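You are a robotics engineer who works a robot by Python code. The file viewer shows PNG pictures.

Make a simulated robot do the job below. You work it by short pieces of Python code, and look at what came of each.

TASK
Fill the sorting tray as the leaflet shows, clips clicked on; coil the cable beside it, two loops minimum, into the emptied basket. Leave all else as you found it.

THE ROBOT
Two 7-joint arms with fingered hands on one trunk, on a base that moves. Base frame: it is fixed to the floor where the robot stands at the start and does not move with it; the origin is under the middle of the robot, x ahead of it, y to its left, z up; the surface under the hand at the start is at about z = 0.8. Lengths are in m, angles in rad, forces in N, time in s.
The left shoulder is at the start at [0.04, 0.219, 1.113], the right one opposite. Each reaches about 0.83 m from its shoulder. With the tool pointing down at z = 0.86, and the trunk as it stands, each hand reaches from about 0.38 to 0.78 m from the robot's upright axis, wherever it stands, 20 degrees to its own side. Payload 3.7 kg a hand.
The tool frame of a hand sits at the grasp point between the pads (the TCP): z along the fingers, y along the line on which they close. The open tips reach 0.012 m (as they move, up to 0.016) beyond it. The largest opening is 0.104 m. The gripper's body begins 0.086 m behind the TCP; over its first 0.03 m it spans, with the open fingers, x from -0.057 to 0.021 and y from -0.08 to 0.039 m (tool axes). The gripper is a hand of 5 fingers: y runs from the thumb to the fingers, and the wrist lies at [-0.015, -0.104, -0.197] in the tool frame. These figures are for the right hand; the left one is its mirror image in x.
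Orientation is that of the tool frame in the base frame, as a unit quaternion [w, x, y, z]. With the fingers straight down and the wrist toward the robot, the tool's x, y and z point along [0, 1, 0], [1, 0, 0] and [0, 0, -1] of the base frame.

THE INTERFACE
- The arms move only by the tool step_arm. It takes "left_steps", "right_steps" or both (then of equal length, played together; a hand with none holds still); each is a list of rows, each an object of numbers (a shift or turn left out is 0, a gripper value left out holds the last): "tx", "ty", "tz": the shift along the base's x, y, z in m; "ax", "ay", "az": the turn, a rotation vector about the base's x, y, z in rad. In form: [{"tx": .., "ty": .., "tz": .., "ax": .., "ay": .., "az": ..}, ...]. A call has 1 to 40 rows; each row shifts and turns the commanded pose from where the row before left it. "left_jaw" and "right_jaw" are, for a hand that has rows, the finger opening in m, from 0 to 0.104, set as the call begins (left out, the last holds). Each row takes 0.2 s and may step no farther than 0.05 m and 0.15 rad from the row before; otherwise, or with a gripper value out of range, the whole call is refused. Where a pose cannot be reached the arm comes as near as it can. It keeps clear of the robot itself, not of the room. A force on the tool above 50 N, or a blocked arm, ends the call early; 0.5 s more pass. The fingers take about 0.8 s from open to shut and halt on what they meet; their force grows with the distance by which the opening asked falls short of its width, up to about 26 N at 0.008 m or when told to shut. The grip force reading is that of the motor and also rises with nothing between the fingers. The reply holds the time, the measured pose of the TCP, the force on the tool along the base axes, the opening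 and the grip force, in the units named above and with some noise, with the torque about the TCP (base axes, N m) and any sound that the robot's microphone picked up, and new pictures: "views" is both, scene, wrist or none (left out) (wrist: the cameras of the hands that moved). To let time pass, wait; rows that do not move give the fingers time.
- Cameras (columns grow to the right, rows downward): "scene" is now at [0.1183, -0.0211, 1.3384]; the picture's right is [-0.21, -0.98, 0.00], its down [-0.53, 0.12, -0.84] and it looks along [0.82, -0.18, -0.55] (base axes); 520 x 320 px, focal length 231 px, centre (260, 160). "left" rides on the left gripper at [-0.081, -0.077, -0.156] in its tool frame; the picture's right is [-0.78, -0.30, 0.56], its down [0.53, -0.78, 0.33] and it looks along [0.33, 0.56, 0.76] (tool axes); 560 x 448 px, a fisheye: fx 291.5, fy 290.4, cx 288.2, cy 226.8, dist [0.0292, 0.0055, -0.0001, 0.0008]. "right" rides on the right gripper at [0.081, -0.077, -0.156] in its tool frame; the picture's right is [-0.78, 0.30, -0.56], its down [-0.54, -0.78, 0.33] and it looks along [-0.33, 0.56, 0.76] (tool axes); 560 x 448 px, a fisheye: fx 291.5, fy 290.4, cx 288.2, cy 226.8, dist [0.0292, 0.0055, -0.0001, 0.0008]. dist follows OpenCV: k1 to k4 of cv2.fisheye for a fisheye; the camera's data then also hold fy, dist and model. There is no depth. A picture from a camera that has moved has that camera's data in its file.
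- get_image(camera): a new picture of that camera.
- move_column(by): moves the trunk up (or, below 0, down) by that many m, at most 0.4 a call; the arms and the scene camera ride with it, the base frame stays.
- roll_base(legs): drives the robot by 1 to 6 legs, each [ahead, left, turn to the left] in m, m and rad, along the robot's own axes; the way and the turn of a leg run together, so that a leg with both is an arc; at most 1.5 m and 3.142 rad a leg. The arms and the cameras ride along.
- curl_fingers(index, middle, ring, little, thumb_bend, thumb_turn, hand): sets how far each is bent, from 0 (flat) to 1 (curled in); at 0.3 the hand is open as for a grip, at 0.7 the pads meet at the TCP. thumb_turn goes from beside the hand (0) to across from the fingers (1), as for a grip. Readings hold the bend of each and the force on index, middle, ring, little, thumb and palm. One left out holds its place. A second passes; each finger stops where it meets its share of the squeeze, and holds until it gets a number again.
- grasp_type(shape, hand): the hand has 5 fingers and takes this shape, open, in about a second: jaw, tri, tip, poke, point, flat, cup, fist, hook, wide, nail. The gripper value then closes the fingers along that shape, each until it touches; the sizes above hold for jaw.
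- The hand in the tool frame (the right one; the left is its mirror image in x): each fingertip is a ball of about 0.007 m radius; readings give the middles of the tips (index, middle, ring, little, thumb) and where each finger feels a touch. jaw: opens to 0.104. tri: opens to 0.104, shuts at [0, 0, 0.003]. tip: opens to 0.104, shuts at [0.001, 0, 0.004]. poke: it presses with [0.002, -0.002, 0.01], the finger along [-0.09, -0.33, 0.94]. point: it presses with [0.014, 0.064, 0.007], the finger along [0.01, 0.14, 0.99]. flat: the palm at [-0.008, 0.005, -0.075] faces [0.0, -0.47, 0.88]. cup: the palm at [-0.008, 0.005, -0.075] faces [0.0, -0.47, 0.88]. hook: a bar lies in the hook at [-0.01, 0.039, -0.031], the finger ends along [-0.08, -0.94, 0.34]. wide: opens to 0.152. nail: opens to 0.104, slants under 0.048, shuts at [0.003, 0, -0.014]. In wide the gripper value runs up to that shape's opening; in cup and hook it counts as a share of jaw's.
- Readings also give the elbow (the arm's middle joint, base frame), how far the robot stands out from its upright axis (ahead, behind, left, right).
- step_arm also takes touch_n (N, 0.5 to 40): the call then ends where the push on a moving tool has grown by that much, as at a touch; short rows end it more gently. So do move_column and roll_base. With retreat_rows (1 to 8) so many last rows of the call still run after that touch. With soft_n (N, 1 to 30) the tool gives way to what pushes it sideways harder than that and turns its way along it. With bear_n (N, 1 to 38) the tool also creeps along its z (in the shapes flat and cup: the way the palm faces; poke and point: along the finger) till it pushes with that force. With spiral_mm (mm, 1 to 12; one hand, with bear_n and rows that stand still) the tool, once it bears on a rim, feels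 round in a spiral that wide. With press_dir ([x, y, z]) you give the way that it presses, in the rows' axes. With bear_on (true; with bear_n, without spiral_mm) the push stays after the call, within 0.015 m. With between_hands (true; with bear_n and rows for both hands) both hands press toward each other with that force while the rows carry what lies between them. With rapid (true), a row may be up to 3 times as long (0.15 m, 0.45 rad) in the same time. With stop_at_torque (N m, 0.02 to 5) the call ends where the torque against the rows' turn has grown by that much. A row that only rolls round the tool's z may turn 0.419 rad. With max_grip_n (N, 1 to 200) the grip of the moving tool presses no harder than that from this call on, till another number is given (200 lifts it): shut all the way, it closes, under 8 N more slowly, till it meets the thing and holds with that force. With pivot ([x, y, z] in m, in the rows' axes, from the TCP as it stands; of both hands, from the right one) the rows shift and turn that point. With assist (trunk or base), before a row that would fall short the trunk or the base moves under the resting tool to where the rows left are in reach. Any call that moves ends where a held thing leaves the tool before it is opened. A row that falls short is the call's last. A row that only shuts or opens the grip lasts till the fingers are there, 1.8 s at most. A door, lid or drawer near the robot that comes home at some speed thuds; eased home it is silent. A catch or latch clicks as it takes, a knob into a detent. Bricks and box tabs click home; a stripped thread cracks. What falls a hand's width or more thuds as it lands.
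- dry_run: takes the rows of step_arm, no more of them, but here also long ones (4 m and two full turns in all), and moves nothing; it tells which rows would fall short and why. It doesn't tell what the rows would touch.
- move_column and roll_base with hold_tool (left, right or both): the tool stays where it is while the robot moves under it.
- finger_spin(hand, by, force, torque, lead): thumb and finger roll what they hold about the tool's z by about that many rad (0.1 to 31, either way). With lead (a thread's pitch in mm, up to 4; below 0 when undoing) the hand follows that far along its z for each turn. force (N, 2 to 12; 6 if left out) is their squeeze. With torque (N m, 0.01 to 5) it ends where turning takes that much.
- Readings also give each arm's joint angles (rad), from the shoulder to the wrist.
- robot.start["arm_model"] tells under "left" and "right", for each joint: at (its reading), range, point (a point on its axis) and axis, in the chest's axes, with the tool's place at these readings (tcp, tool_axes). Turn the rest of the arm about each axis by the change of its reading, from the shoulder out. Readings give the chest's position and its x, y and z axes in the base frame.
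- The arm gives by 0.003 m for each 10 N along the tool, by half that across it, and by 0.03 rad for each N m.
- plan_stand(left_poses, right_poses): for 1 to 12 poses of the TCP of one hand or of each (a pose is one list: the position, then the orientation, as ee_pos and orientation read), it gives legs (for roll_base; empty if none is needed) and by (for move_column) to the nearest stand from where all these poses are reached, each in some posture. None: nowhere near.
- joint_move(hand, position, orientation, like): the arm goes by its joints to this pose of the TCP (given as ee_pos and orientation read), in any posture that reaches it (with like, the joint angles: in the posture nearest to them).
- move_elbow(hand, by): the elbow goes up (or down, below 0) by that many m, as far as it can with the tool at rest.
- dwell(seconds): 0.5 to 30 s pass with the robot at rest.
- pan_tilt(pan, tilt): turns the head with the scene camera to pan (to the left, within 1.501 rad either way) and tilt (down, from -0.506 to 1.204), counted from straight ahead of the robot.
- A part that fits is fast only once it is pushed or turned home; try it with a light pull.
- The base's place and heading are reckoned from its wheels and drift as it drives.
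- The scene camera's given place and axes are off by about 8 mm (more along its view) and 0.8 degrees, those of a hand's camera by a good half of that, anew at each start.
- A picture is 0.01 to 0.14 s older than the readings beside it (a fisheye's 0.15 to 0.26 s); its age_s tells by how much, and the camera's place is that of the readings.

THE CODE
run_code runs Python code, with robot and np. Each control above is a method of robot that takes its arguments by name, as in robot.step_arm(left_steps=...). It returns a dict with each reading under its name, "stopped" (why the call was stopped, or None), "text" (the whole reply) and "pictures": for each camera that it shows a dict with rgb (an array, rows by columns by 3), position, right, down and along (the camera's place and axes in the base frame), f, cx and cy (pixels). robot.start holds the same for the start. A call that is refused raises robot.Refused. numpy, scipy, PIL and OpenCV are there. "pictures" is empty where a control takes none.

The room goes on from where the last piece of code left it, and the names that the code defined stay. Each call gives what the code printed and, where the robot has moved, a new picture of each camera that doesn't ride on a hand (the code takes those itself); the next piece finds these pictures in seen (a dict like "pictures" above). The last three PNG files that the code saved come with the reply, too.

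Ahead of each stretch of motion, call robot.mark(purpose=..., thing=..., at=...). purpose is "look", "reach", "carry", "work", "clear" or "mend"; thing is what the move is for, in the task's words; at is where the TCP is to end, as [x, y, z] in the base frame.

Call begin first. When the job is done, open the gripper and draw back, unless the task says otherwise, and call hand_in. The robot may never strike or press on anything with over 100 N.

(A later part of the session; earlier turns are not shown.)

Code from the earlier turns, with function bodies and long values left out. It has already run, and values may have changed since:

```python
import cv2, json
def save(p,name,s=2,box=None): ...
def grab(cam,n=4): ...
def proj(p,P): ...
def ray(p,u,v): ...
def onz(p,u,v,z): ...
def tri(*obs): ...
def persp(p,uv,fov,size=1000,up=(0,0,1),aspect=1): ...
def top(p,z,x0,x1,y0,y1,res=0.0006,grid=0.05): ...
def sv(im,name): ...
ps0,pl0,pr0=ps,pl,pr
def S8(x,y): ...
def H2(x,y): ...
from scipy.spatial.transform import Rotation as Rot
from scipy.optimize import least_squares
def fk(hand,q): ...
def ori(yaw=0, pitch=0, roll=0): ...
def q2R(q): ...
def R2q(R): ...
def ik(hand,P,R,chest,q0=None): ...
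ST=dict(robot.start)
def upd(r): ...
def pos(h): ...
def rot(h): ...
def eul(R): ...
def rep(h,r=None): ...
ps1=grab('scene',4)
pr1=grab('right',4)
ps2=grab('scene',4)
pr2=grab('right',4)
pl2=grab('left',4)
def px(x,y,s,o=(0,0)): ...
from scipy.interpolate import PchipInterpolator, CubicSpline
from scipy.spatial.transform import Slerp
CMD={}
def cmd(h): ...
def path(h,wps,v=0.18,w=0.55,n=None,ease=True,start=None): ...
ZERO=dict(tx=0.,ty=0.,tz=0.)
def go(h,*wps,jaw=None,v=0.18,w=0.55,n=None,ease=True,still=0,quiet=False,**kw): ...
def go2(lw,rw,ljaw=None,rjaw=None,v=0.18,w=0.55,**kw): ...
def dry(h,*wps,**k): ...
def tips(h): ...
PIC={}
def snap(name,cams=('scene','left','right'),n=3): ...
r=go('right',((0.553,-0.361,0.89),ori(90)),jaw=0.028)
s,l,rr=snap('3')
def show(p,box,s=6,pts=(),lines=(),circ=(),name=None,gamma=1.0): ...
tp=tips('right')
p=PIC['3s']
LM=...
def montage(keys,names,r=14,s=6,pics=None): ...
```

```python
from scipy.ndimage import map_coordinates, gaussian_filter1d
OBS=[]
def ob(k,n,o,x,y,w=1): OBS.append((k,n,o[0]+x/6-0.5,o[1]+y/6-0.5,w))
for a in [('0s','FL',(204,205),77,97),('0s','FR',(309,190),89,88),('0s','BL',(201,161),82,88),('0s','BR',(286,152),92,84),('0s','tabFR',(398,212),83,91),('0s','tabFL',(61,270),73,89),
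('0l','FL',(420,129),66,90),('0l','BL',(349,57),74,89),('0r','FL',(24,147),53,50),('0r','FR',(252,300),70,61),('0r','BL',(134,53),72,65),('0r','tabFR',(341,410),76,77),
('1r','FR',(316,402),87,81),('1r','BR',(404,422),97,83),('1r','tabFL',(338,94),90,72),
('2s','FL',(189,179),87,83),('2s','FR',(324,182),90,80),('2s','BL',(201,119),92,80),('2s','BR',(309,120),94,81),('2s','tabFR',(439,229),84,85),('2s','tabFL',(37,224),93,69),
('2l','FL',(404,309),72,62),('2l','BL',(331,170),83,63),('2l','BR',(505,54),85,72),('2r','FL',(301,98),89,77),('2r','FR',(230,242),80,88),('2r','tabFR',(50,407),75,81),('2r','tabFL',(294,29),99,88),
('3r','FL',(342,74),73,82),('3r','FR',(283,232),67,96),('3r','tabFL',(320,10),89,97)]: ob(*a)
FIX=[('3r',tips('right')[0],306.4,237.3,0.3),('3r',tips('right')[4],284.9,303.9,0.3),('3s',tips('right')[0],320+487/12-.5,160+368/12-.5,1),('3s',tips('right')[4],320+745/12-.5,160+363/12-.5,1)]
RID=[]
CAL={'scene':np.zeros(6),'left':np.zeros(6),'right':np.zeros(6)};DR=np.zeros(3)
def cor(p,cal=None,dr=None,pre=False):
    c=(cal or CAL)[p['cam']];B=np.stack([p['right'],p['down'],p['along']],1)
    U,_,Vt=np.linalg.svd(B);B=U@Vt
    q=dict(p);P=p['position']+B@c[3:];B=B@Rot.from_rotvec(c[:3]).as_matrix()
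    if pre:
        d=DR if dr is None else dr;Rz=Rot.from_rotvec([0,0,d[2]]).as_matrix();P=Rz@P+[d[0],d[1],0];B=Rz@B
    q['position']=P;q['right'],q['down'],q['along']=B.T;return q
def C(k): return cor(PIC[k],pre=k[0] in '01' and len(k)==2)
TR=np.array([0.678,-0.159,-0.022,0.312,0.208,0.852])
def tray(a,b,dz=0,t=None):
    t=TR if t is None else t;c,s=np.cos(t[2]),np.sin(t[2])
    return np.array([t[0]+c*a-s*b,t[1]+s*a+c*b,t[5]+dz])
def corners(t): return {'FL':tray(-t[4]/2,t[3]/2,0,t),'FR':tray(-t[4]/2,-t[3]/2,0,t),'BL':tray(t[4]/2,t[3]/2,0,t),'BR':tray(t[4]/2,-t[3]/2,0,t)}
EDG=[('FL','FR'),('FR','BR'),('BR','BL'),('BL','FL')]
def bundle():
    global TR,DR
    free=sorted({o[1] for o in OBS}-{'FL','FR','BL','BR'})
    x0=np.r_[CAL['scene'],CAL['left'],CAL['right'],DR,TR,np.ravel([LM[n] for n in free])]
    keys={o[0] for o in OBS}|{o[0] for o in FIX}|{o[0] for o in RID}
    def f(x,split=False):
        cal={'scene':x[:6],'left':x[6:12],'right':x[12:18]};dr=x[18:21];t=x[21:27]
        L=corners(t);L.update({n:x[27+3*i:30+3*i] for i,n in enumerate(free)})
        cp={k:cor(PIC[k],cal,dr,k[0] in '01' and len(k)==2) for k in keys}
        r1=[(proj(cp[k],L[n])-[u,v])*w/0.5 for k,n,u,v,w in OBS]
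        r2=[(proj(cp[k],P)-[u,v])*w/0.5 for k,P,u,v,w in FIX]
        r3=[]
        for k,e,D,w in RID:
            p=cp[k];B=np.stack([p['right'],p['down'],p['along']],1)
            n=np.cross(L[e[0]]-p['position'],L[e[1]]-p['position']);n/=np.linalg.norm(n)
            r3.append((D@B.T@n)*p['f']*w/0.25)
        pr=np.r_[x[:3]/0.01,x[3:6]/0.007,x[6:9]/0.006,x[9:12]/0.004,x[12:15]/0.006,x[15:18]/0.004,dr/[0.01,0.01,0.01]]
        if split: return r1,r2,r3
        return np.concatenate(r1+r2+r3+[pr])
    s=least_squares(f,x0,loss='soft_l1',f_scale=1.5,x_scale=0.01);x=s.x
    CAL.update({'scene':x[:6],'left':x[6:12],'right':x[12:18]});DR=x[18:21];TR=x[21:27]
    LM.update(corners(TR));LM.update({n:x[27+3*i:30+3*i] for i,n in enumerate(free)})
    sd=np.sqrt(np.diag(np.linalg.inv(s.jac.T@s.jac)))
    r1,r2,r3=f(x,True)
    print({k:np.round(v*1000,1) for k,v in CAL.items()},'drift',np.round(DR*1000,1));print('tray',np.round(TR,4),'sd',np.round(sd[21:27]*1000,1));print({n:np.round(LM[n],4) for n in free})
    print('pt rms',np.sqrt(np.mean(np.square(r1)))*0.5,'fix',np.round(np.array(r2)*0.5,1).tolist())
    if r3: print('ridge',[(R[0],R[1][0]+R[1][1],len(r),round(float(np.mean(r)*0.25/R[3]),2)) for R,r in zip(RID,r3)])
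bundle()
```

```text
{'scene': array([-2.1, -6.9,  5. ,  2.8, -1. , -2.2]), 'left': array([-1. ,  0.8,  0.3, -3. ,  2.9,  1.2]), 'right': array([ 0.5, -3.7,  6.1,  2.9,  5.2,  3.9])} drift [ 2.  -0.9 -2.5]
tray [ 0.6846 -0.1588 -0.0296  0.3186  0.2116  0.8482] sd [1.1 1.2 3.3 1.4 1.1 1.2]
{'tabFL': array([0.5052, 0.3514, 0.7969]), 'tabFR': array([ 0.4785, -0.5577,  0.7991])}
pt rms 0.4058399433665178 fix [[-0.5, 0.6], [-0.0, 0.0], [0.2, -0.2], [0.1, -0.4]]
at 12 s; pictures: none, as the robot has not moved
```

```python
def gray(p): return p['rgb'].astype(float).mean(2)
def ridge(k,e,sw=2.0,w=1.0):
    p=C(k);A,B=LM[e[0]],LM[e[1]];g=p['rgb'].astype(float).min(2);H,W=g.shape
    ts=np.linspace(0.04,0.96,46);out=[];offs=[]
    for t in ts:
        P=A+(B-A)*t;uv=proj(p,P);d=proj(p,P+(B-A)*0.002)-uv;d/=np.linalg.norm(d);n=np.array([-d[1],d[0]])
        if not(6<uv[0]<W-6 and 6<uv[1]<H-6) or (P-p['position'])@p['along']<0.02: continue
        wid=0.003*p['f']/np.linalg.norm(P-p['position'])
        s=np.arange(-10,10.01,0.1)
        pr_=np.mean([map_coordinates(g,[uv[1]+s*n[1]+a*d[1],uv[0]+s*n[0]+a*d[0]],order=3,prefilter=False,mode='nearest') for a in(-1,0,1)],0)
        d1=gaussian_filter1d(pr_,3,order=1)*10
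        m=max(wid/2,1.0)+sw
        i0=np.argmax(np.where((s>-m)&(s<0.6),d1,-1e9));i1=np.argmin(np.where((s<m)&(s>-0.6),d1,1e9))
        if d1[i0]<5 or d1[i1]>-5 or not(0.5<s[i1]-s[i0]<wid+2.5) or pr_[(i0+i1)//2]<150: continue
        o=(s[i0]+s[i1])/2;offs.append(o);out.append(uv+o*n)
    if len(out)<8: return
    offs=np.array(offs);ok=np.abs(offs-np.median(offs))<0.6
    cam=dict(PIC[k]);cam.update(right=np.array([1.,0,0]),down=np.array([0,1.,0]),along=np.array([0,0,1.]))
    D=np.array([ray(cam,*uv) for uv in np.array(out)[ok]])
    if len(D)>=8: RID.append((k,e,D,w*min(1,(6/len(D))**0.5)))
for k in ['0s','0l','0r','1r','2s','2l','2r','3r']:
    for e in EDG: ridge(k,e)
bundle()
print(tri((C('2r'),*px(514,728,2.5)),(C('3r'),*px(340,655,8,(200,210))),(C('3s'),*px(435,582,12,(320,160)))))
print(onz(C('3r'),*px(185,563,8,(200,210)),0.810),onz(C('3r'),*px(340,655,8,(200,210)),0.811))
sv(top(C('3r'),0.811,0.49,0.72,-0.52,-0.26,0.00025,0.02),'a.png')
```

```text
{'scene': array([11.1,  0.4,  3.7, -6.9,  6.6, -8. ]), 'left': array([-0.4, -2.1,  2.3, -8.7,  5.2, -1.7]), 'right': array([ 3.7, -2. ,  6.1,  2.1,  3.3,  1.4])} drift [-0.5  3.2 -5.9]
tray [ 0.6849 -0.154  -0.0317  0.3214  0.2145  0.8484] sd [0.7 0.6 2.2 0.7 0.4 1.1]
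{'tabFL': array([0.5022, 0.3549, 0.8001]), 'tabFR': array([ 0.4762, -0.5579,  0.7966])}
pt rms 0.535784387533594 fix [[-0.3, 1.7], [0.3, 0.9], [1.7, -1.0], [1.2, -1.2]]
ridge [('0s', 'FLFR', 26, 0.05), ('0s', 'FRBR', 42, -0.16), ('0s', 'BRBL', 45, -0.12), ('0s', 'BLFL', 46, 0.03), ('0l', 'FLFR', 14, -0.17), ('0l', 'FRBR', 11, -0.02), ('0l', 'BRBL', 32, 0.03), ('0l', 'BLFL', 46, 0.11), ('0r', 'FLFR', 39, 0.07), ('0r', 'FRBR', 34, -0.01), ('0r', 'BRBL', 42, 0.1), ('0r', 'BLFL', 46, -0.01), ('1r', 'FRBR', 45, 0.18), ('1r', 'BRBL', 8, 0.06), ('2s', 'FLFR', 36, -0.02), ('2s', 'FRBR', 42, 0.1), ('2s', 'BRBL', 45, 0.22), ('2s', 'BLFL', 46, -0.08), ('2l', 'FLFR', 26, 0.01), ('2l', 'FRBR', 13, 0.04), ('2l', 'BRBL', 40, -0.16), ('2l', 'BLFL', 46, -0.06), ('2r', 'FLFR', 43, -0.14), ('2r', 'FRBR', 16, -0.25), ('2r', 'BLFL', 33, 0.43), ('3r', 'FLFR', 29, 0.11), ('3r', 'BLFL', 42, -0.52)]
(array([ 0.55722023, -0.35806816,  0.81356398]), [array([-0.3,  0.2]), array([ 0.8, -0.1]), array([0. , 0.2])])
[ 0.53746161 -0.35673154  0.81      ] [ 0.5575266  -0.35761904  0.811     ]
at 12 s; pictures: a.png
```

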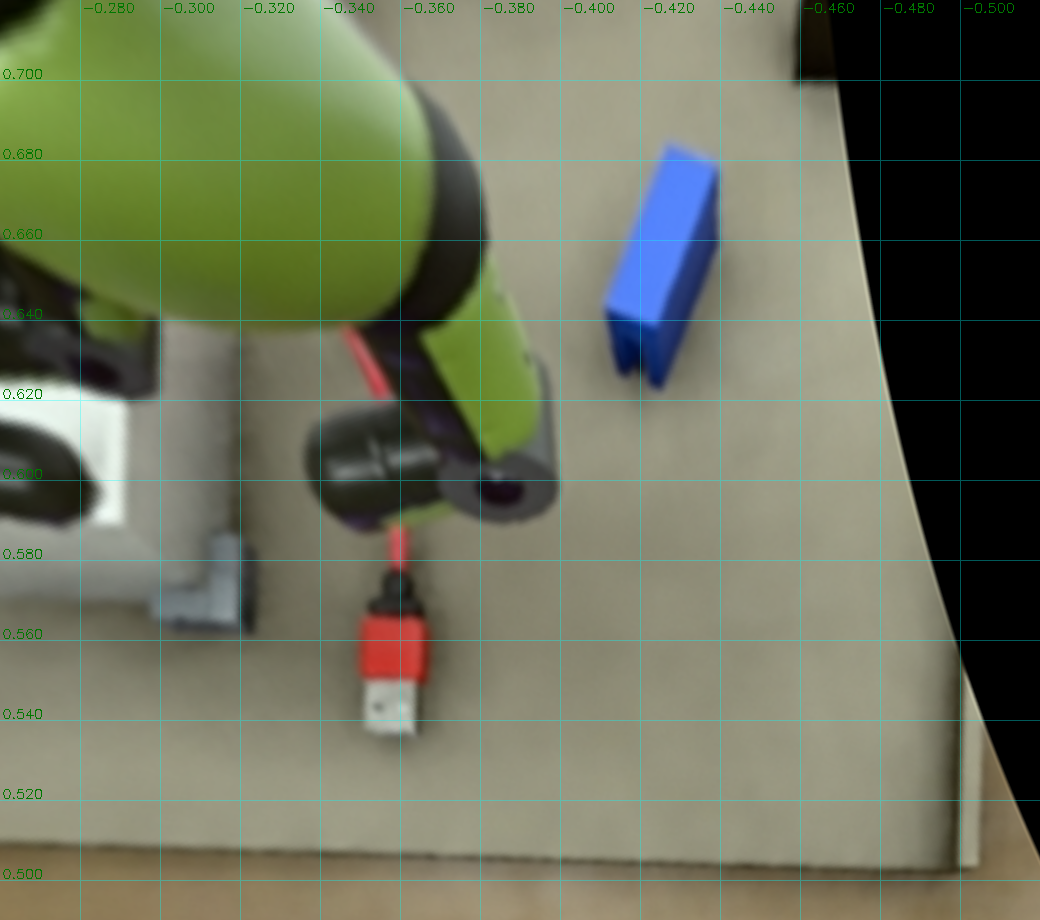

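```python
robot.mark(purpose='reach',thing='cable (its plug)',at=[0.558,-0.357,0.797])
r=go('right',((0.5585,-0.3572,0.85),ori(89)),((0.5585,-0.3572,0.815),ori(89)),v=0.12)
r=go('right',(0.5585,-0.3572,0.790),v=0.025,ease=False,touch_n=3)
print(tips('right')[[0,4]],ST['right_finger forces'])
s,rr=snap('4',('scene','right'),2);show(rr,(200,180,400,380),5,name='a.png',gamma=0.8);show(s,(300,160,420,240),9,name='b.png')
print(r['text'])
```

```text
r [ 0.5595 -0.359   0.8142] [89.2 -0.   0. ] F [0.3, -1.3, -1.0] M [0.02, 0.04, -0.01] gap 0.0283 gf 0.0 ff [0.0, 0.0, 0.1, 0.0, 0.0, 0.1]  | right joints allow a turn about the tool's z of: [2.094, -2.618]
r [ 0.5559 -0.3596  0.8016] [89.3 -0.   0. ] F [-1.8, 0.7, 2.7] M [0.04, 0.02, 0.05] gap 0.0281 gf 0.1 ff [3.5, 0.0, 0.0, 0.0, 0.0, 0.1]  STOP:stopped in row 5 (right hand): the force on the tool changed by as much as was asked; the commanded pose now lies on the row's line, as far along as the tool got | right joints allow a turn about the tool's z of: [2.094, -2.618] | stopped in row 5 (right hand): the force on the tool changed by as much as was asked; the commanded pose now lies on the row's line, as far along as the tool got
[[ 0.55375216 -0.33857271  0.8159    ]
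 [ 0.55403972 -0.38127924  0.8161    ]] [3.5, 0.0, 0.0, 0.0, 0.0, 0.1]
clock: 15.3
left_ee_pos: [0.6215, 0.0376, 1.0235]
left_orientation: [-0.001, 0.709, 0.705, 0.0]
left_force: [-0.1, 0.7, -0.2]
left_moment: [0.02, 0.0, 0.03]
left_finger_gap: 0.1035
left_grasp_force: 0.0
left_shape: jaw
left_bend: [0.3, 0.3, 0.3, 0.3, 0.3, 0.97]
left_finger forces: [0.0, 0.0, 0.0, 0.0, 0.0, 0.0]
left_fingertips: [[-0.0061, 0.0587, 0.0029], [0.0113, 0.0589, 0.0034], [0.0278, 0.0598, 0.0001], [0.0438, 0.0576, -0.0183], [0.0001, -0.0597, 0.002]]
left_joint angles: [1.536, 0.866, -1.108, 2.194, 1.176, -1.744, 1.194]
left_elbow: [0.4429, 0.3185, 1.1154]
right_ee_pos: [0.5559, -0.3596, 0.8016]
right_orientation: [0.0, 0.006, 1.0, 0.0]
right_force: [-1.8, 0.7, 2.7]
right_moment: [0.04, 0.02, 0.05]
right_finger_gap: 0.0281
right_grasp_force: 0.1
right_shape: nail
right_bend: [0.71, 0.93, 0.95, 0.96, 0.5, 1.0]
right_finger forces: [3.5, 0.0, 0.0, 0.0, 0.0, 0.1]
right_fingertips: [[0.0024, 0.021, -0.0143], [-0.0093, -0.0042, -0.0474], [-0.0242, -0.0074, -0.056], [-0.0358, -0.0087, -0.0619], [0.0016, -0.0217, -0.0145]]
right_touch: [[0.0063, 0.0164, -0.0064], -, -, -, -]
right_joint angles: [0.52, 1.018, -0.607, 1.916, 1.644, -1.337, -0.977]
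right_elbow: [0.3215, -0.6121, 0.9652]
right joints allow a turn about the tool's z of: [2.094, -2.618]
trunk travel left (down, up): [-0.349, 0.123]
robot x, y, heading: [0.1828, -0.1293, -0.004]
stands out: [0.514, 0.375, 0.521, 0.562]
chest position: [0.1826, -0.1303, 1.1114]
chest axes: [[1.0, -0.0073, -0.0009], [0.0073, 1.0, 0.0003], [0.0009, -0.0003, 1.0]]
head pan, tilt: [0.002, 0.86]
stopped in row 5 (right hand): the force on the tool changed by as much as was asked; the commanded pose now lies on the row's line, as far along as the tool got
at 15 s; pictures: scene, a.png, b.png
```

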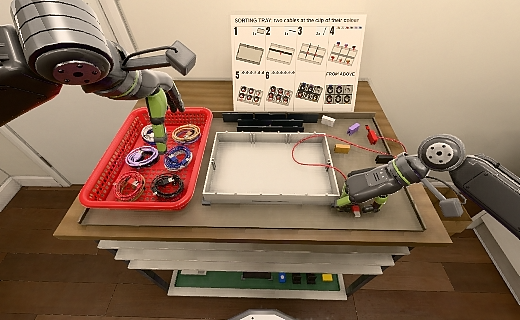

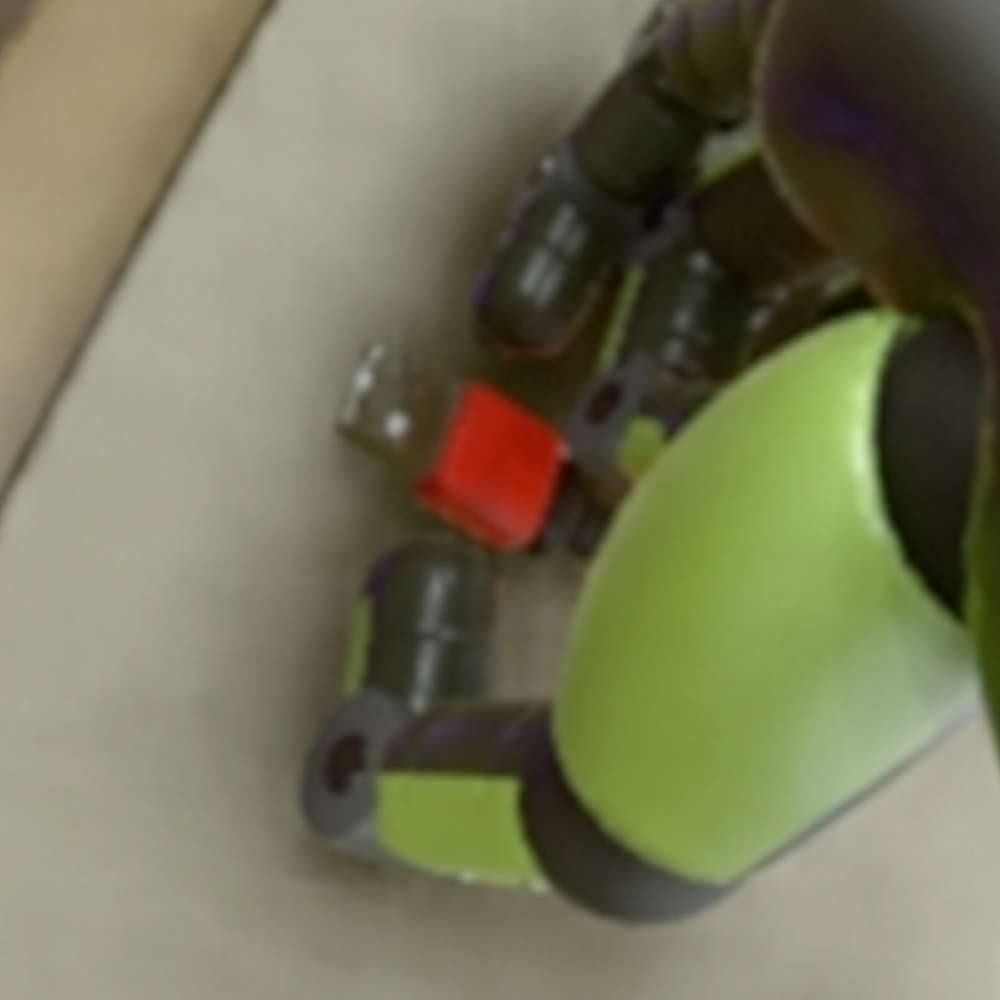

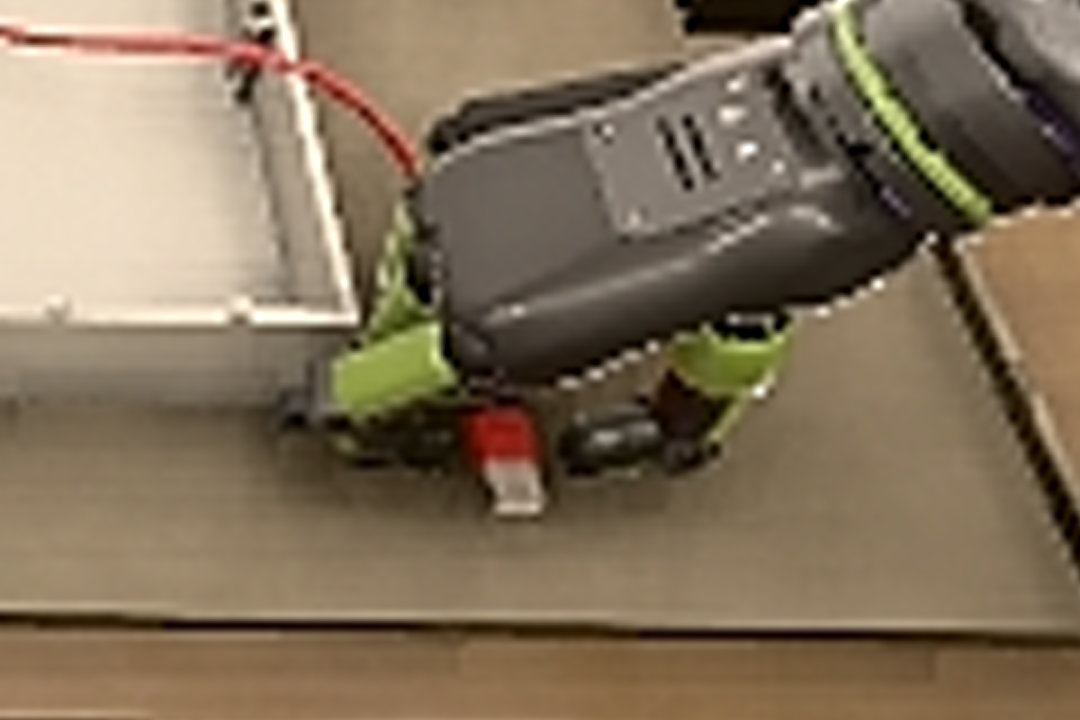

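```python
r=go('right',jaw=0.0,still=1,max_grip_n=6,bear_n=3)
robot.mark(purpose='carry',thing='cable (off the tray)',at=[0.56,-0.37,0.86])
p0=pos('right')
r=go('right',p0+[0.002,-0.002,0.02],p0+[0.01,-0.008,0.06],v=0.06,max_grip_n=12)
s,rr=snap('5',('scene','right'),2);show(rr,(160,160,460,448),4,name='a.png',gamma=0.8);show(s,(270,100,480,250),6,name='b.png')
print(ST.get('right_touch'))
```

```text
r [ 0.5578 -0.3589  0.8013] [89.1 -0.2 -0.1] F [-0.2, 1.1, 2.9] M [0.02, 0.01, -0.01] gap 0.0125 gf 5.3 ff [3.5, 0.0, 0.0, 0.0, 1.1, 0.0]  | right joints allow a turn about the tool's z of: [2.094, -2.618]
r [ 0.5671 -0.3662  0.8618] [89.1 -0.2 -0.1] F [0.1, -0.5, -0.3] M [-0.01, -0.03, 0.04] gap 0.0084 gf 11.9 ff [13.0, 0.0, 0.0, 0.0, 13.0, 0.0]  | right joints allow a turn about the tool's z of: [3.142, -2.618]
[[0.0017, 0.0062, -0.0099], None, None, None, [0.0023, -0.0096, -0.0103]]
at 19 s; pictures: scene, a.png, b.png
```

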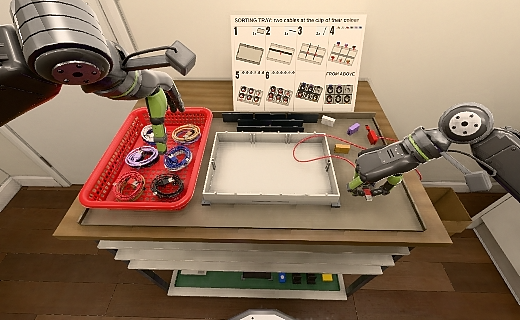

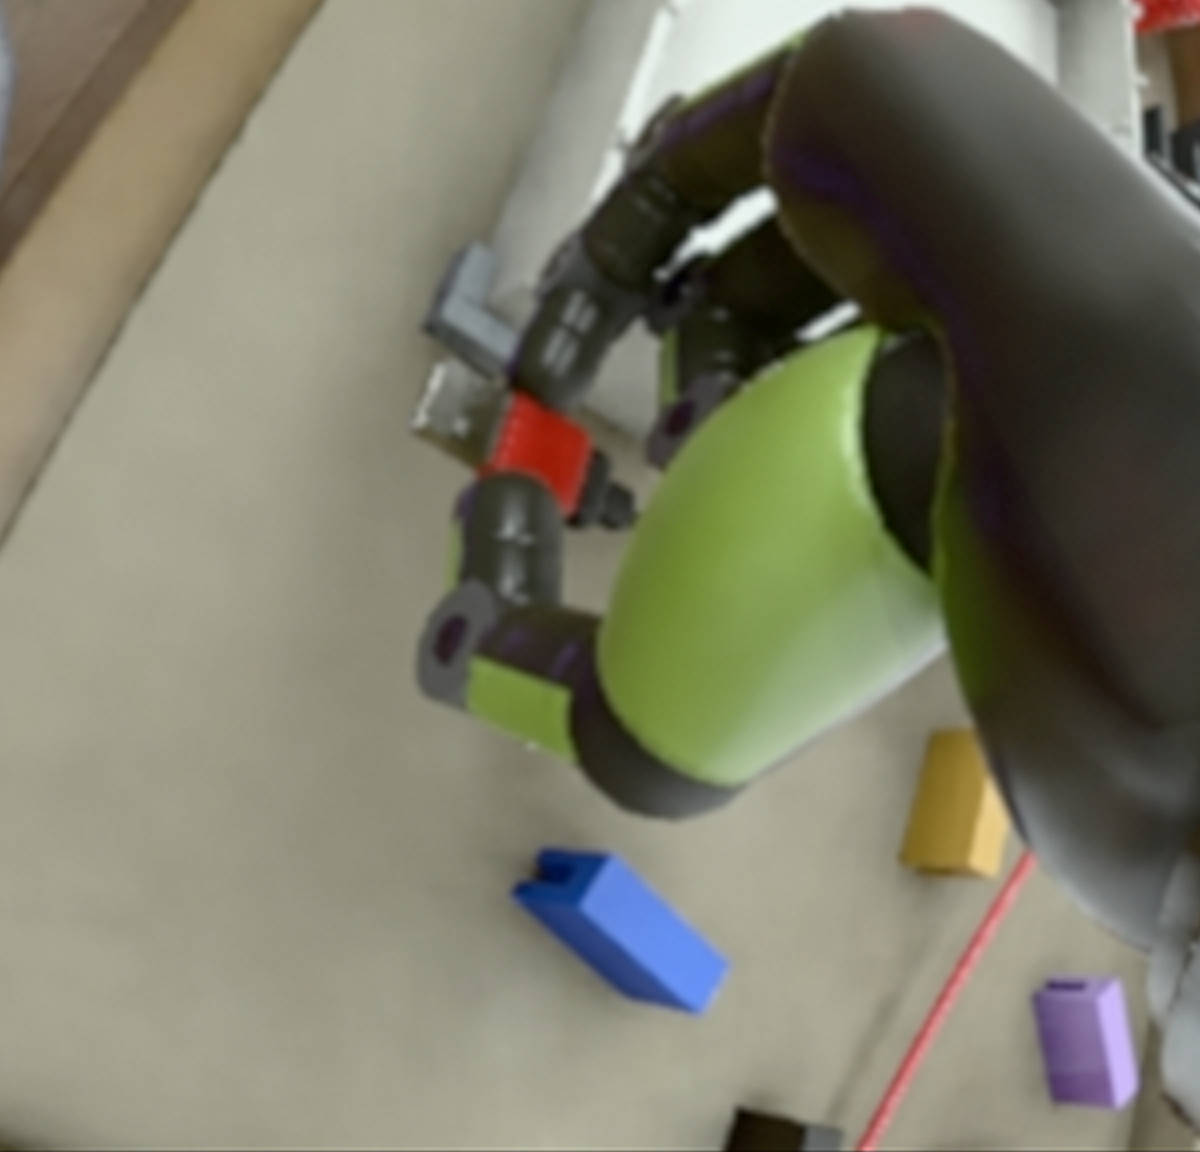

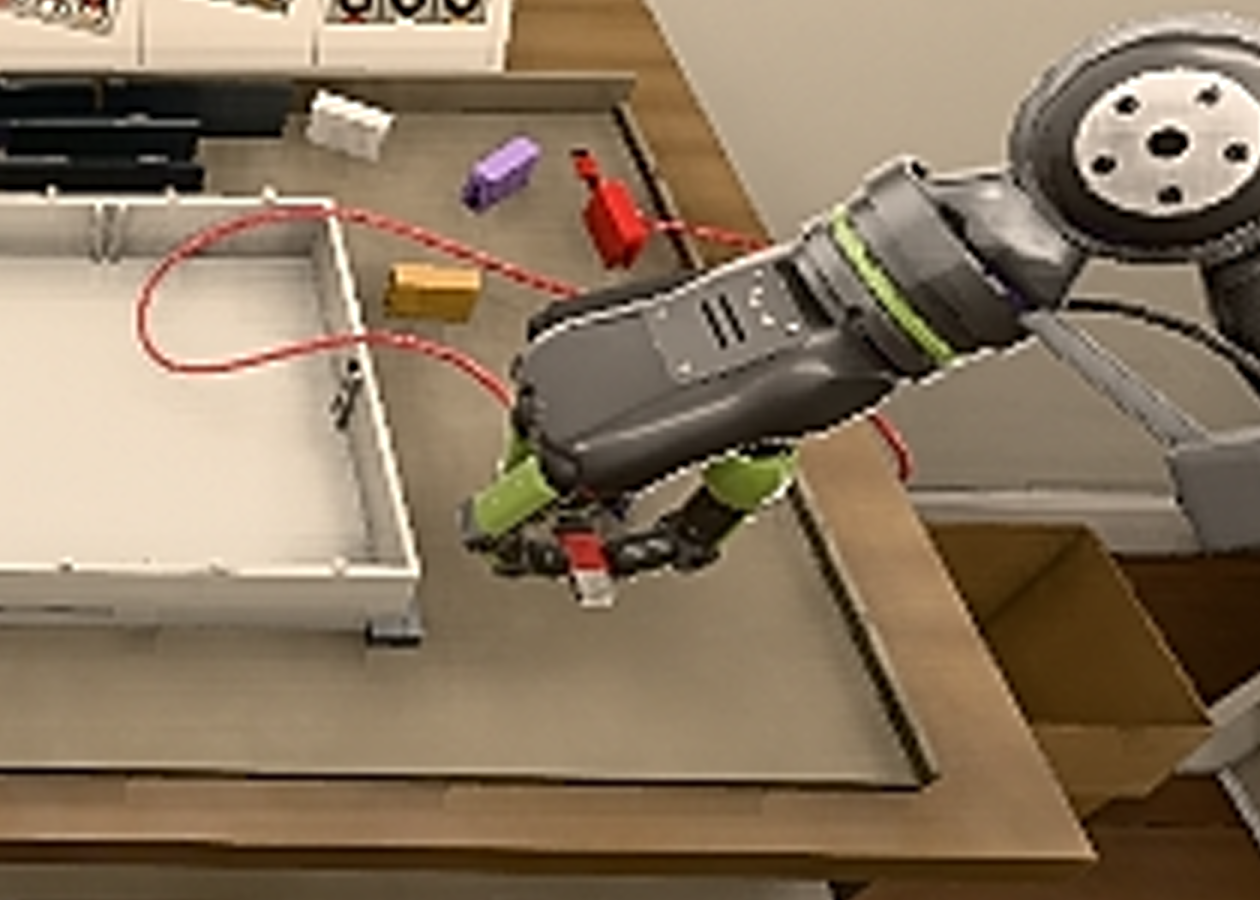

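```python
def spin(R,deg): return R@Rot.from_euler('z',deg,degrees=True).as_matrix()
def chest(): return np.array(ST['chest position'])
def chk(h,wps,q=None):
    q=ST[h+'_joint angles'] if q is None else q
    for P,R in wps:
        q,e,er=ik(h,np.array(P),R,chest(),q);print(np.round(P,3),np.round(q,2),round(e,4),round(er,3),'elb',np.round(fk(h,q)[2][3]+chest(),2),'toolx',np.round(R[:,0],2))
W=[((0.61,-0.345,1.0),ori(70,15)),((0.64,-0.31,1.17),spin(ori(45,45),15)),((0.65,-0.30,1.33),spin(ori(25,70),45))]
chk('right',W);dry('right',*W)
```

```text
[ 0.61  -0.345  1.   ] [ 0.82  1.04 -0.41  1.92  1.85 -1.35 -0.52] 0.0 0.0 elb [ 0.36 -0.62  1.01] toolx [-0.94  0.34  0.  ]
[ 0.64 -0.31  1.17] [ 0.87  0.87 -0.1   2.23  1.23 -1.19  0.48] 0.0 0.0 elb [ 0.39 -0.59  0.99] toolx [-0.55  0.81  0.18]
[ 0.65 -0.3   1.33] [ 1.38  0.44 -0.34  2.27  0.28 -1.8   1.28] 0.0 0.0 elb [ 0.51 -0.48  1.08] toolx [-0.08  0.74  0.66]
21 every row is in reach
right fingertips at the last pose, as now bent (base frame): [[0.644, -0.308, 1.344], [0.599, -0.329, 1.342], [0.593, -0.342, 1.332], [0.589, -0.353, 1.325], [0.629, -0.295, 1.325]]
at 19 s; pictures: scene
```

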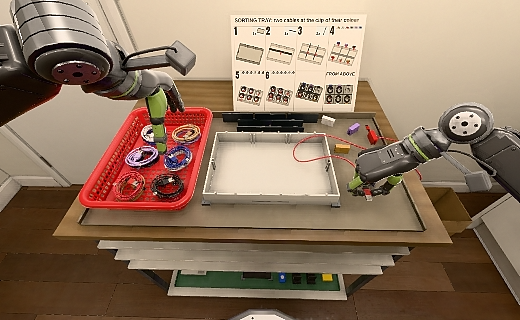

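```python
robot.mark(purpose='carry',thing='cable (off the tray)',at=[0.65,-0.30,1.33])
r=go('right',((0.60,-0.335,1.0),ori(78,12)),((0.64,-0.29,1.17),spin(ori(50,42),15)),((0.66,-0.28,1.30),spin(ori(28,66),40)),v=0.16)
s,l,rr=snap('6',n=2);save(s,'a.png',3);save(rr,'b.png',2);save(l,'c.png',2)
```

```text
r [ 0.6601 -0.2805  1.2985] [-36.5  44.5  55.4] F [-0.3, 0.1, -0.3] M [0.02, 0.03, 0.01] gap 0.0084 gf 11.8 ff [12.7, 0.1, 0.0, 0.0, 12.9, 0.1]  | right joints allow a turn about the tool's z of: [1.396, -4.363]
at 24 s; pictures: scene, a.png, b.png, c.png
```

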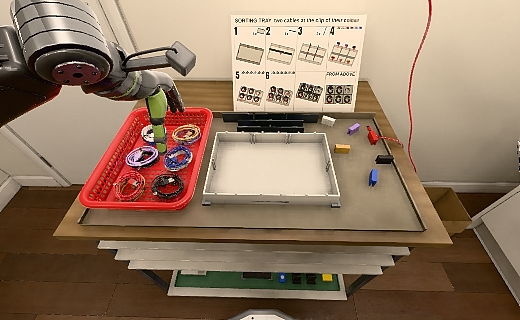

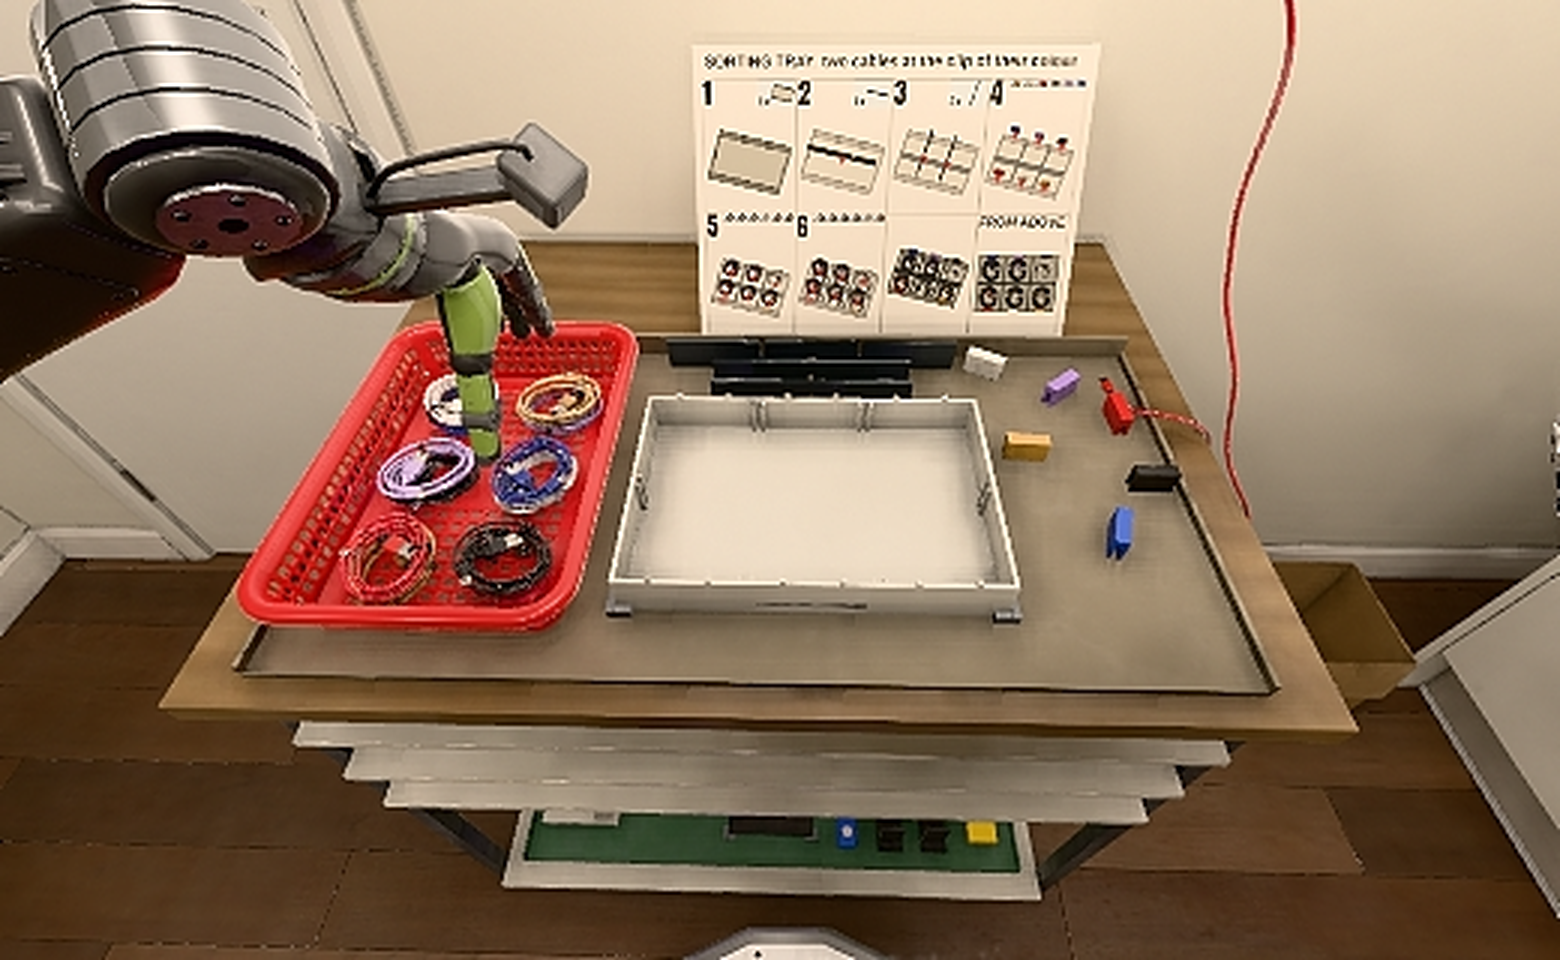

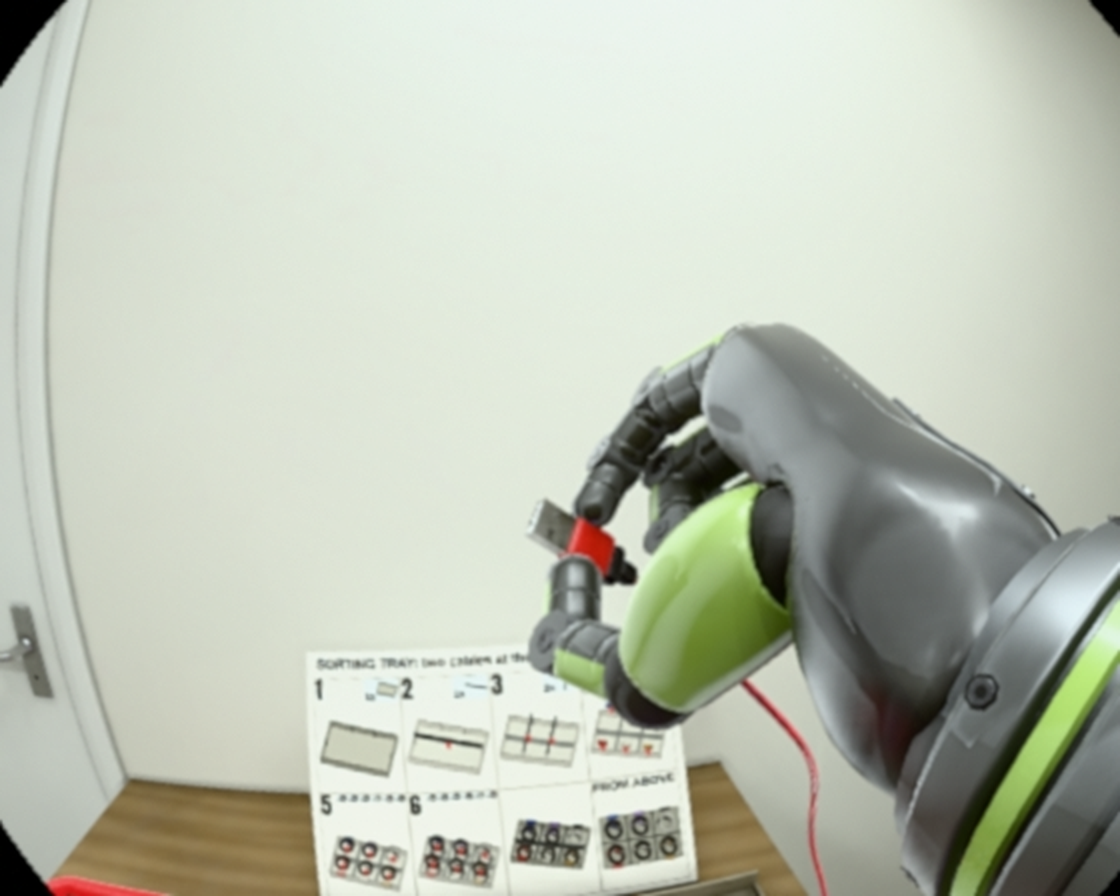

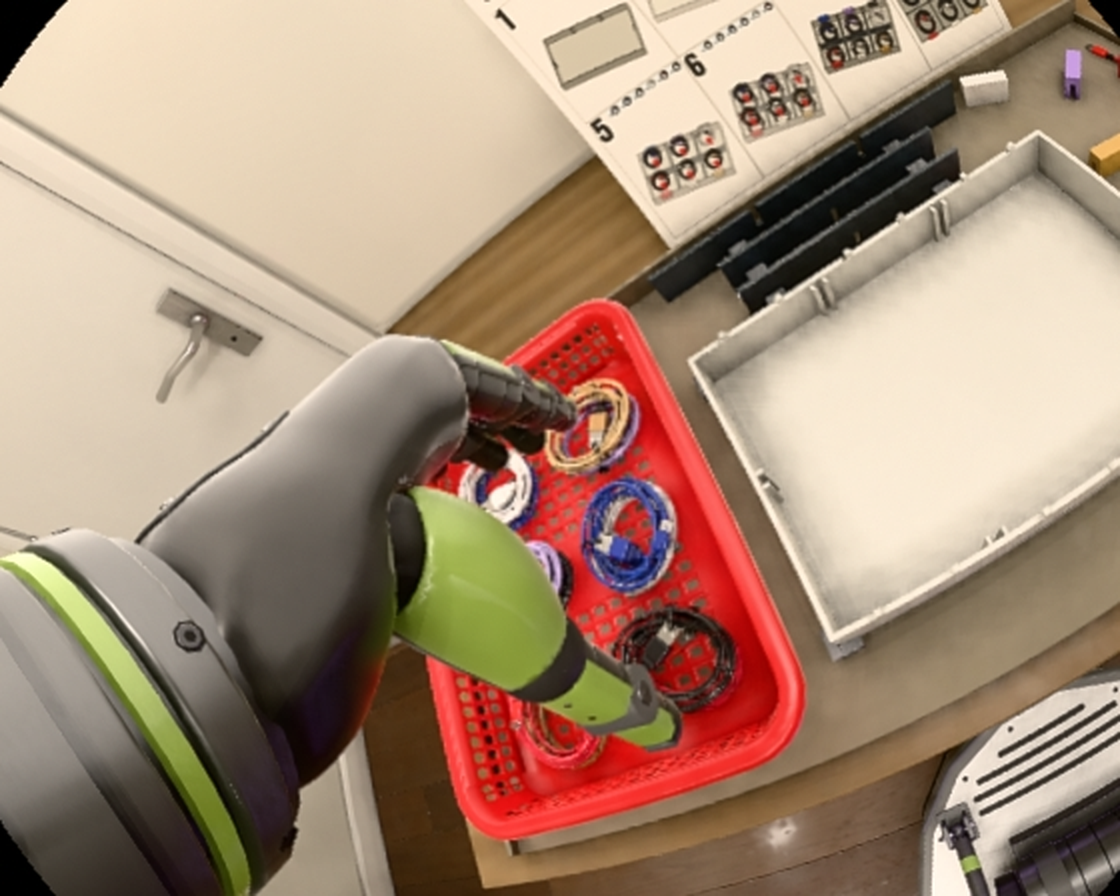

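```python
W=[((0.54,-0.35,1.27),spin(ori(50,50),35)),((0.48,-0.29,1.17),spin(ori(60,35),15)),((0.47,-0.17,1.03),ori(50,20)),((0.50,-0.07,0.90),ori(28,10)),((0.524,-0.04,0.82),ori(12,5))]
chk('right',W);dry('right',*W)
dry('left',((0.76,0.13,1.0),ori(0)))
s=C('6s');r_=C('6r')
print(onz(s,*px(1247,515,3),0.803),onz(s,*px(1208,440,3),0.803))
sv(persp(r_,(255,385),0.8,1200,aspect=0.7),'a.png')
```

```text
[ 0.54 -0.35  1.27] [ 1.23  0.74  0.2   2.29  1.36 -1.8   0.93] 0.0 0.0 elb [ 0.45 -0.57  1.05] toolx [-0.39  0.81  0.44]
[ 0.48 -0.29  1.17] [ 1.05  0.62  0.27  2.46  1.68 -1.83  0.64] 0.0 0.0 elb [ 0.45 -0.54  1.  ] toolx [-0.73  0.67  0.15]
[ 0.47 -0.17  1.03] [ 0.95  0.25 -0.38  2.49  1.17 -1.99  0.58] 0.0269 0.15 elb [ 0.48 -0.42  0.95] toolx [-0.77  0.64  0.  ]
[ 0.5  -0.07  0.9 ] [ 0.78  0.12 -1.17  2.39  0.22 -1.95  0.95] 0.0 0.0 elb [ 0.45 -0.37  0.89] toolx [-0.47  0.88  0.  ]
[ 0.524 -0.04   0.82 ] [ 0.69  0.03 -1.29  2.08  0.02 -1.91  1.14] 0.0 0.0 elb [ 0.43 -0.34  0.87] toolx [-0.21  0.98  0.  ]
24 right hand would fall short: row 12, 13, 14, 15, 16, 17, 18, 19, 20, 21, 22, 23, 24 (row 12: joint 4 at its end (1 is at the shoulder); short by 0.019 m and 0.035 rad; another posture of the arm reaches the last pose; with assist the robot looks for a place from which the rows are in reach)
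right fingertips at the last pose, as now bent (base frame): [[0.533, -0.035, 0.833], [0.519, -0.051, 0.878], [0.518, -0.067, 0.884], [0.52, -0.079, 0.889], [0.507, -0.041, 0.831]]
6 every row is in reach
left fingertips at the last pose, as now bent (base frame): [[0.818, 0.123, 0.999], [0.819, 0.14, 0.998], [0.82, 0.157, 1.002], [0.817, 0.172, 1.021], [0.701, 0.129, 1.0]]
[ 0.6785929  -0.56257152  0.803     ] [ 0.77718367 -0.56687426  0.803     ]
at 24 s; pictures: scene, a.png
```

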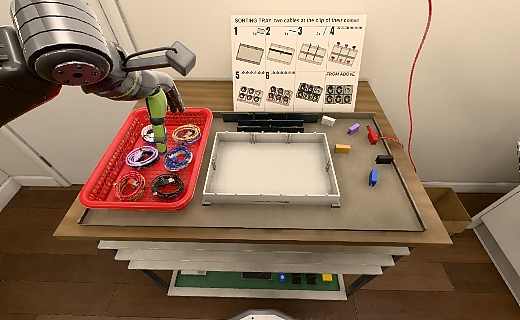

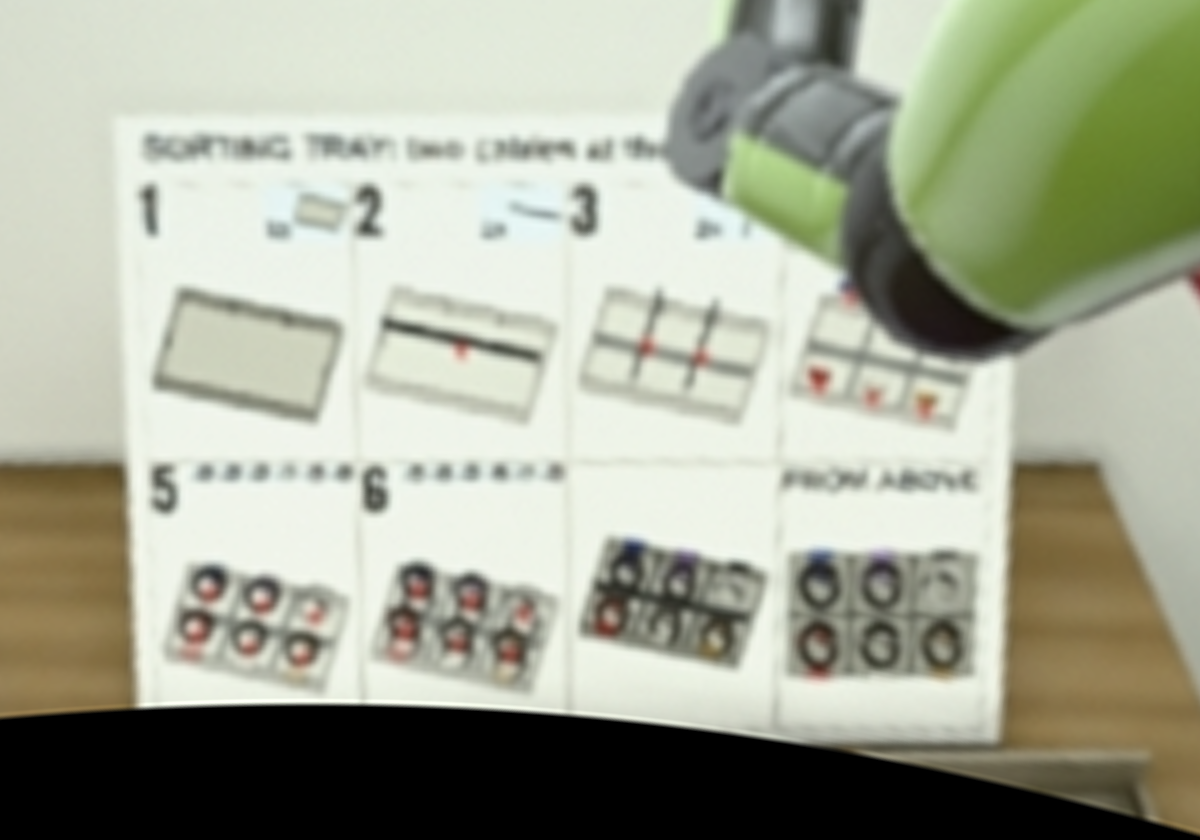

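```python
W=[((0.57,-0.38,1.29),spin(ori(42,50),35)),((0.49,-0.45,1.27),spin(ori(55,35),25))]
chk('right',W);dry('right',*W)
for W2 in ([((0.50,-0.28,1.19),spin(ori(55,40),25)),((0.49,-0.12,1.05),spin(ori(55,42),20)),((0.50,-0.03,0.92),ori(35,18)),((0.524,-0.04,0.82),ori(15,5))],
           [((0.50,-0.28,1.19),spin(ori(65,40),25)),((0.49,-0.12,1.05),spin(ori(65,40),20)),((0.49,-0.01,0.92),ori(45,18)),((0.524,-0.03,0.82),ori(22,5))]):
    chk('right',W+W2);dry('right',*(W+W2))
```

```text
[ 0.57 -0.38  1.29] [ 1.29  0.82  0.11  2.2   1.25 -1.76  0.91] 0.0 0.0 elb [ 0.43 -0.58  1.07] toolx [-0.27  0.86  0.44]
[ 0.49 -0.45  1.27] [ 1.31  0.95  0.32  1.93  1.77 -1.99  0.5 ] 0.0 0.0 elb [ 0.4  -0.61  1.08] toolx [-0.54  0.8   0.24]
9 every row is in reach
right fingertips at the last pose, as now bent (base frame): [[0.492, -0.449, 1.286], [0.474, -0.486, 1.314], [0.478, -0.503, 1.314], [0.483, -0.515, 1.315], [0.471, -0.46, 1.273]]
[ 0.57 -0.38  1.29] [ 1.29  0.82  0.11  2.2   1.25 -1.76  0.91] 0.0 0.0 elb [ 0.43 -0.58  1.07] toolx [-0.27  0.86  0.44]
[ 0.49 -0.45  1.27] [ 1.31  0.95  0.32  1.93  1.77 -1.99  0.5 ] 0.0 0.0 elb [ 0.4  -0.61  1.08] toolx [-0.54  0.8   0.24]
[ 0.5  -0.28  1.19] [ 1.16  0.53  0.19  2.49  1.45 -1.95  0.89] 0.0023 0.013 elb [ 0.48 -0.51  1.02] toolx [-0.56  0.79  0.27]
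[ 0.49 -0.12  1.05] [ 0.65 -0.22 -0.28  2.49  0.55 -1.99  0.31] 0.0473 0.224 elb [ 0.42 -0.27  0.88] toolx [-0.62  0.75  0.23]
[ 0.5  -0.03  0.92] [ 0.46 -0.09 -1.03  2.37 -0.09 -1.82  0.48] 0.0 0.0 elb [ 0.37 -0.3   0.84] toolx [-0.57  0.82  0.  ]
[ 0.524 -0.04   0.82 ] [ 0.35 -0.1  -1.05  2.09 -0.27 -1.82  0.7 ] 0.0 0.0 elb [ 0.34 -0.3   0.82] toolx [-0.26  0.97  0.  ]
29 right hand would fall short: row 15, 16, 17, 18, 19, 20, 21, 22, 23, 24, 25, 26, 27, 28 (row 15: joint 4 at its end (1 is at the shoulder); short by 0.033 m and 0.017 rad; another posture of the arm reaches the last pose; with assist the robot looks for a place from which the rows are in reach)
right fingertips at the last pose, as now bent (base frame): [[0.532, -0.034, 0.833], [0.519, -0.051, 0.878], [0.52, -0.067, 0.884], [0.522, -0.079, 0.889], [0.506, -0.042, 0.831]]
[ 0.57 -0.38  1.29] [ 1.29  0.82  0.11  2.2   1.25 -1.76  0.91] 0.0 0.0 elb [ 0.43 -0.58  1.07] toolx [-0.27  0.86  0.44]
[ 0.49 -0.45  1.27] [ 1.31  0.95  0.32  1.93  1.77 -1.99  0.5 ] 0.0 0.0 elb [ 0.4  -0.61  1.08] toolx [-0.54  0.8   0.24]
[ 0.5  -0.28  1.19] [ 1.05  0.63  0.21  2.42  1.59 -1.73  0.73] 0.0 0.0 elb [ 0.45 -0.54  1.  ] toolx [-0.68  0.68  0.27]
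[ 0.49 -0.12  1.05] [ 0.58 -0.26 -0.13  2.49  0.75 -1.99  0.14] 0.0313 0.159 elb [ 0.4  -0.26  0.87] toolx [-0.74  0.63  0.22]
[ 0.49 -0.01  0.92] [ 0.38 -0.14 -0.96  2.34  0.01 -1.74  0.28] 0.0 0.0 elb [ 0.35 -0.29  0.83] toolx [-0.71  0.71  0.  ]
[ 0.524 -0.03   0.82 ] [ 0.29 -0.13 -0.98  2.09 -0.25 -1.74  0.52] 0.0 0.0 elb [ 0.32 -0.29  0.82] toolx [-0.37  0.93  0.  ]
29 right hand would fall short: row 15, 16, 17, 18, 19, 20, 21, 22, 23, 24, 25, 26, 27, 28 (row 15: joint 4 at its end (1 is at the shoulder); short by 0.007 m and 0.0 rad; another posture of the arm reaches the last pose; with assist the robot looks for a place from which the rows are in reach)
right fingertips at the last pose, as now bent (base frame): [[0.531, -0.023, 0.833], [0.52, -0.042, 0.877], [0.523, -0.058, 0.884], [0.527, -0.069, 0.889], [0.507, -0.034, 0.831]]
at 24 s; pictures: scene
```

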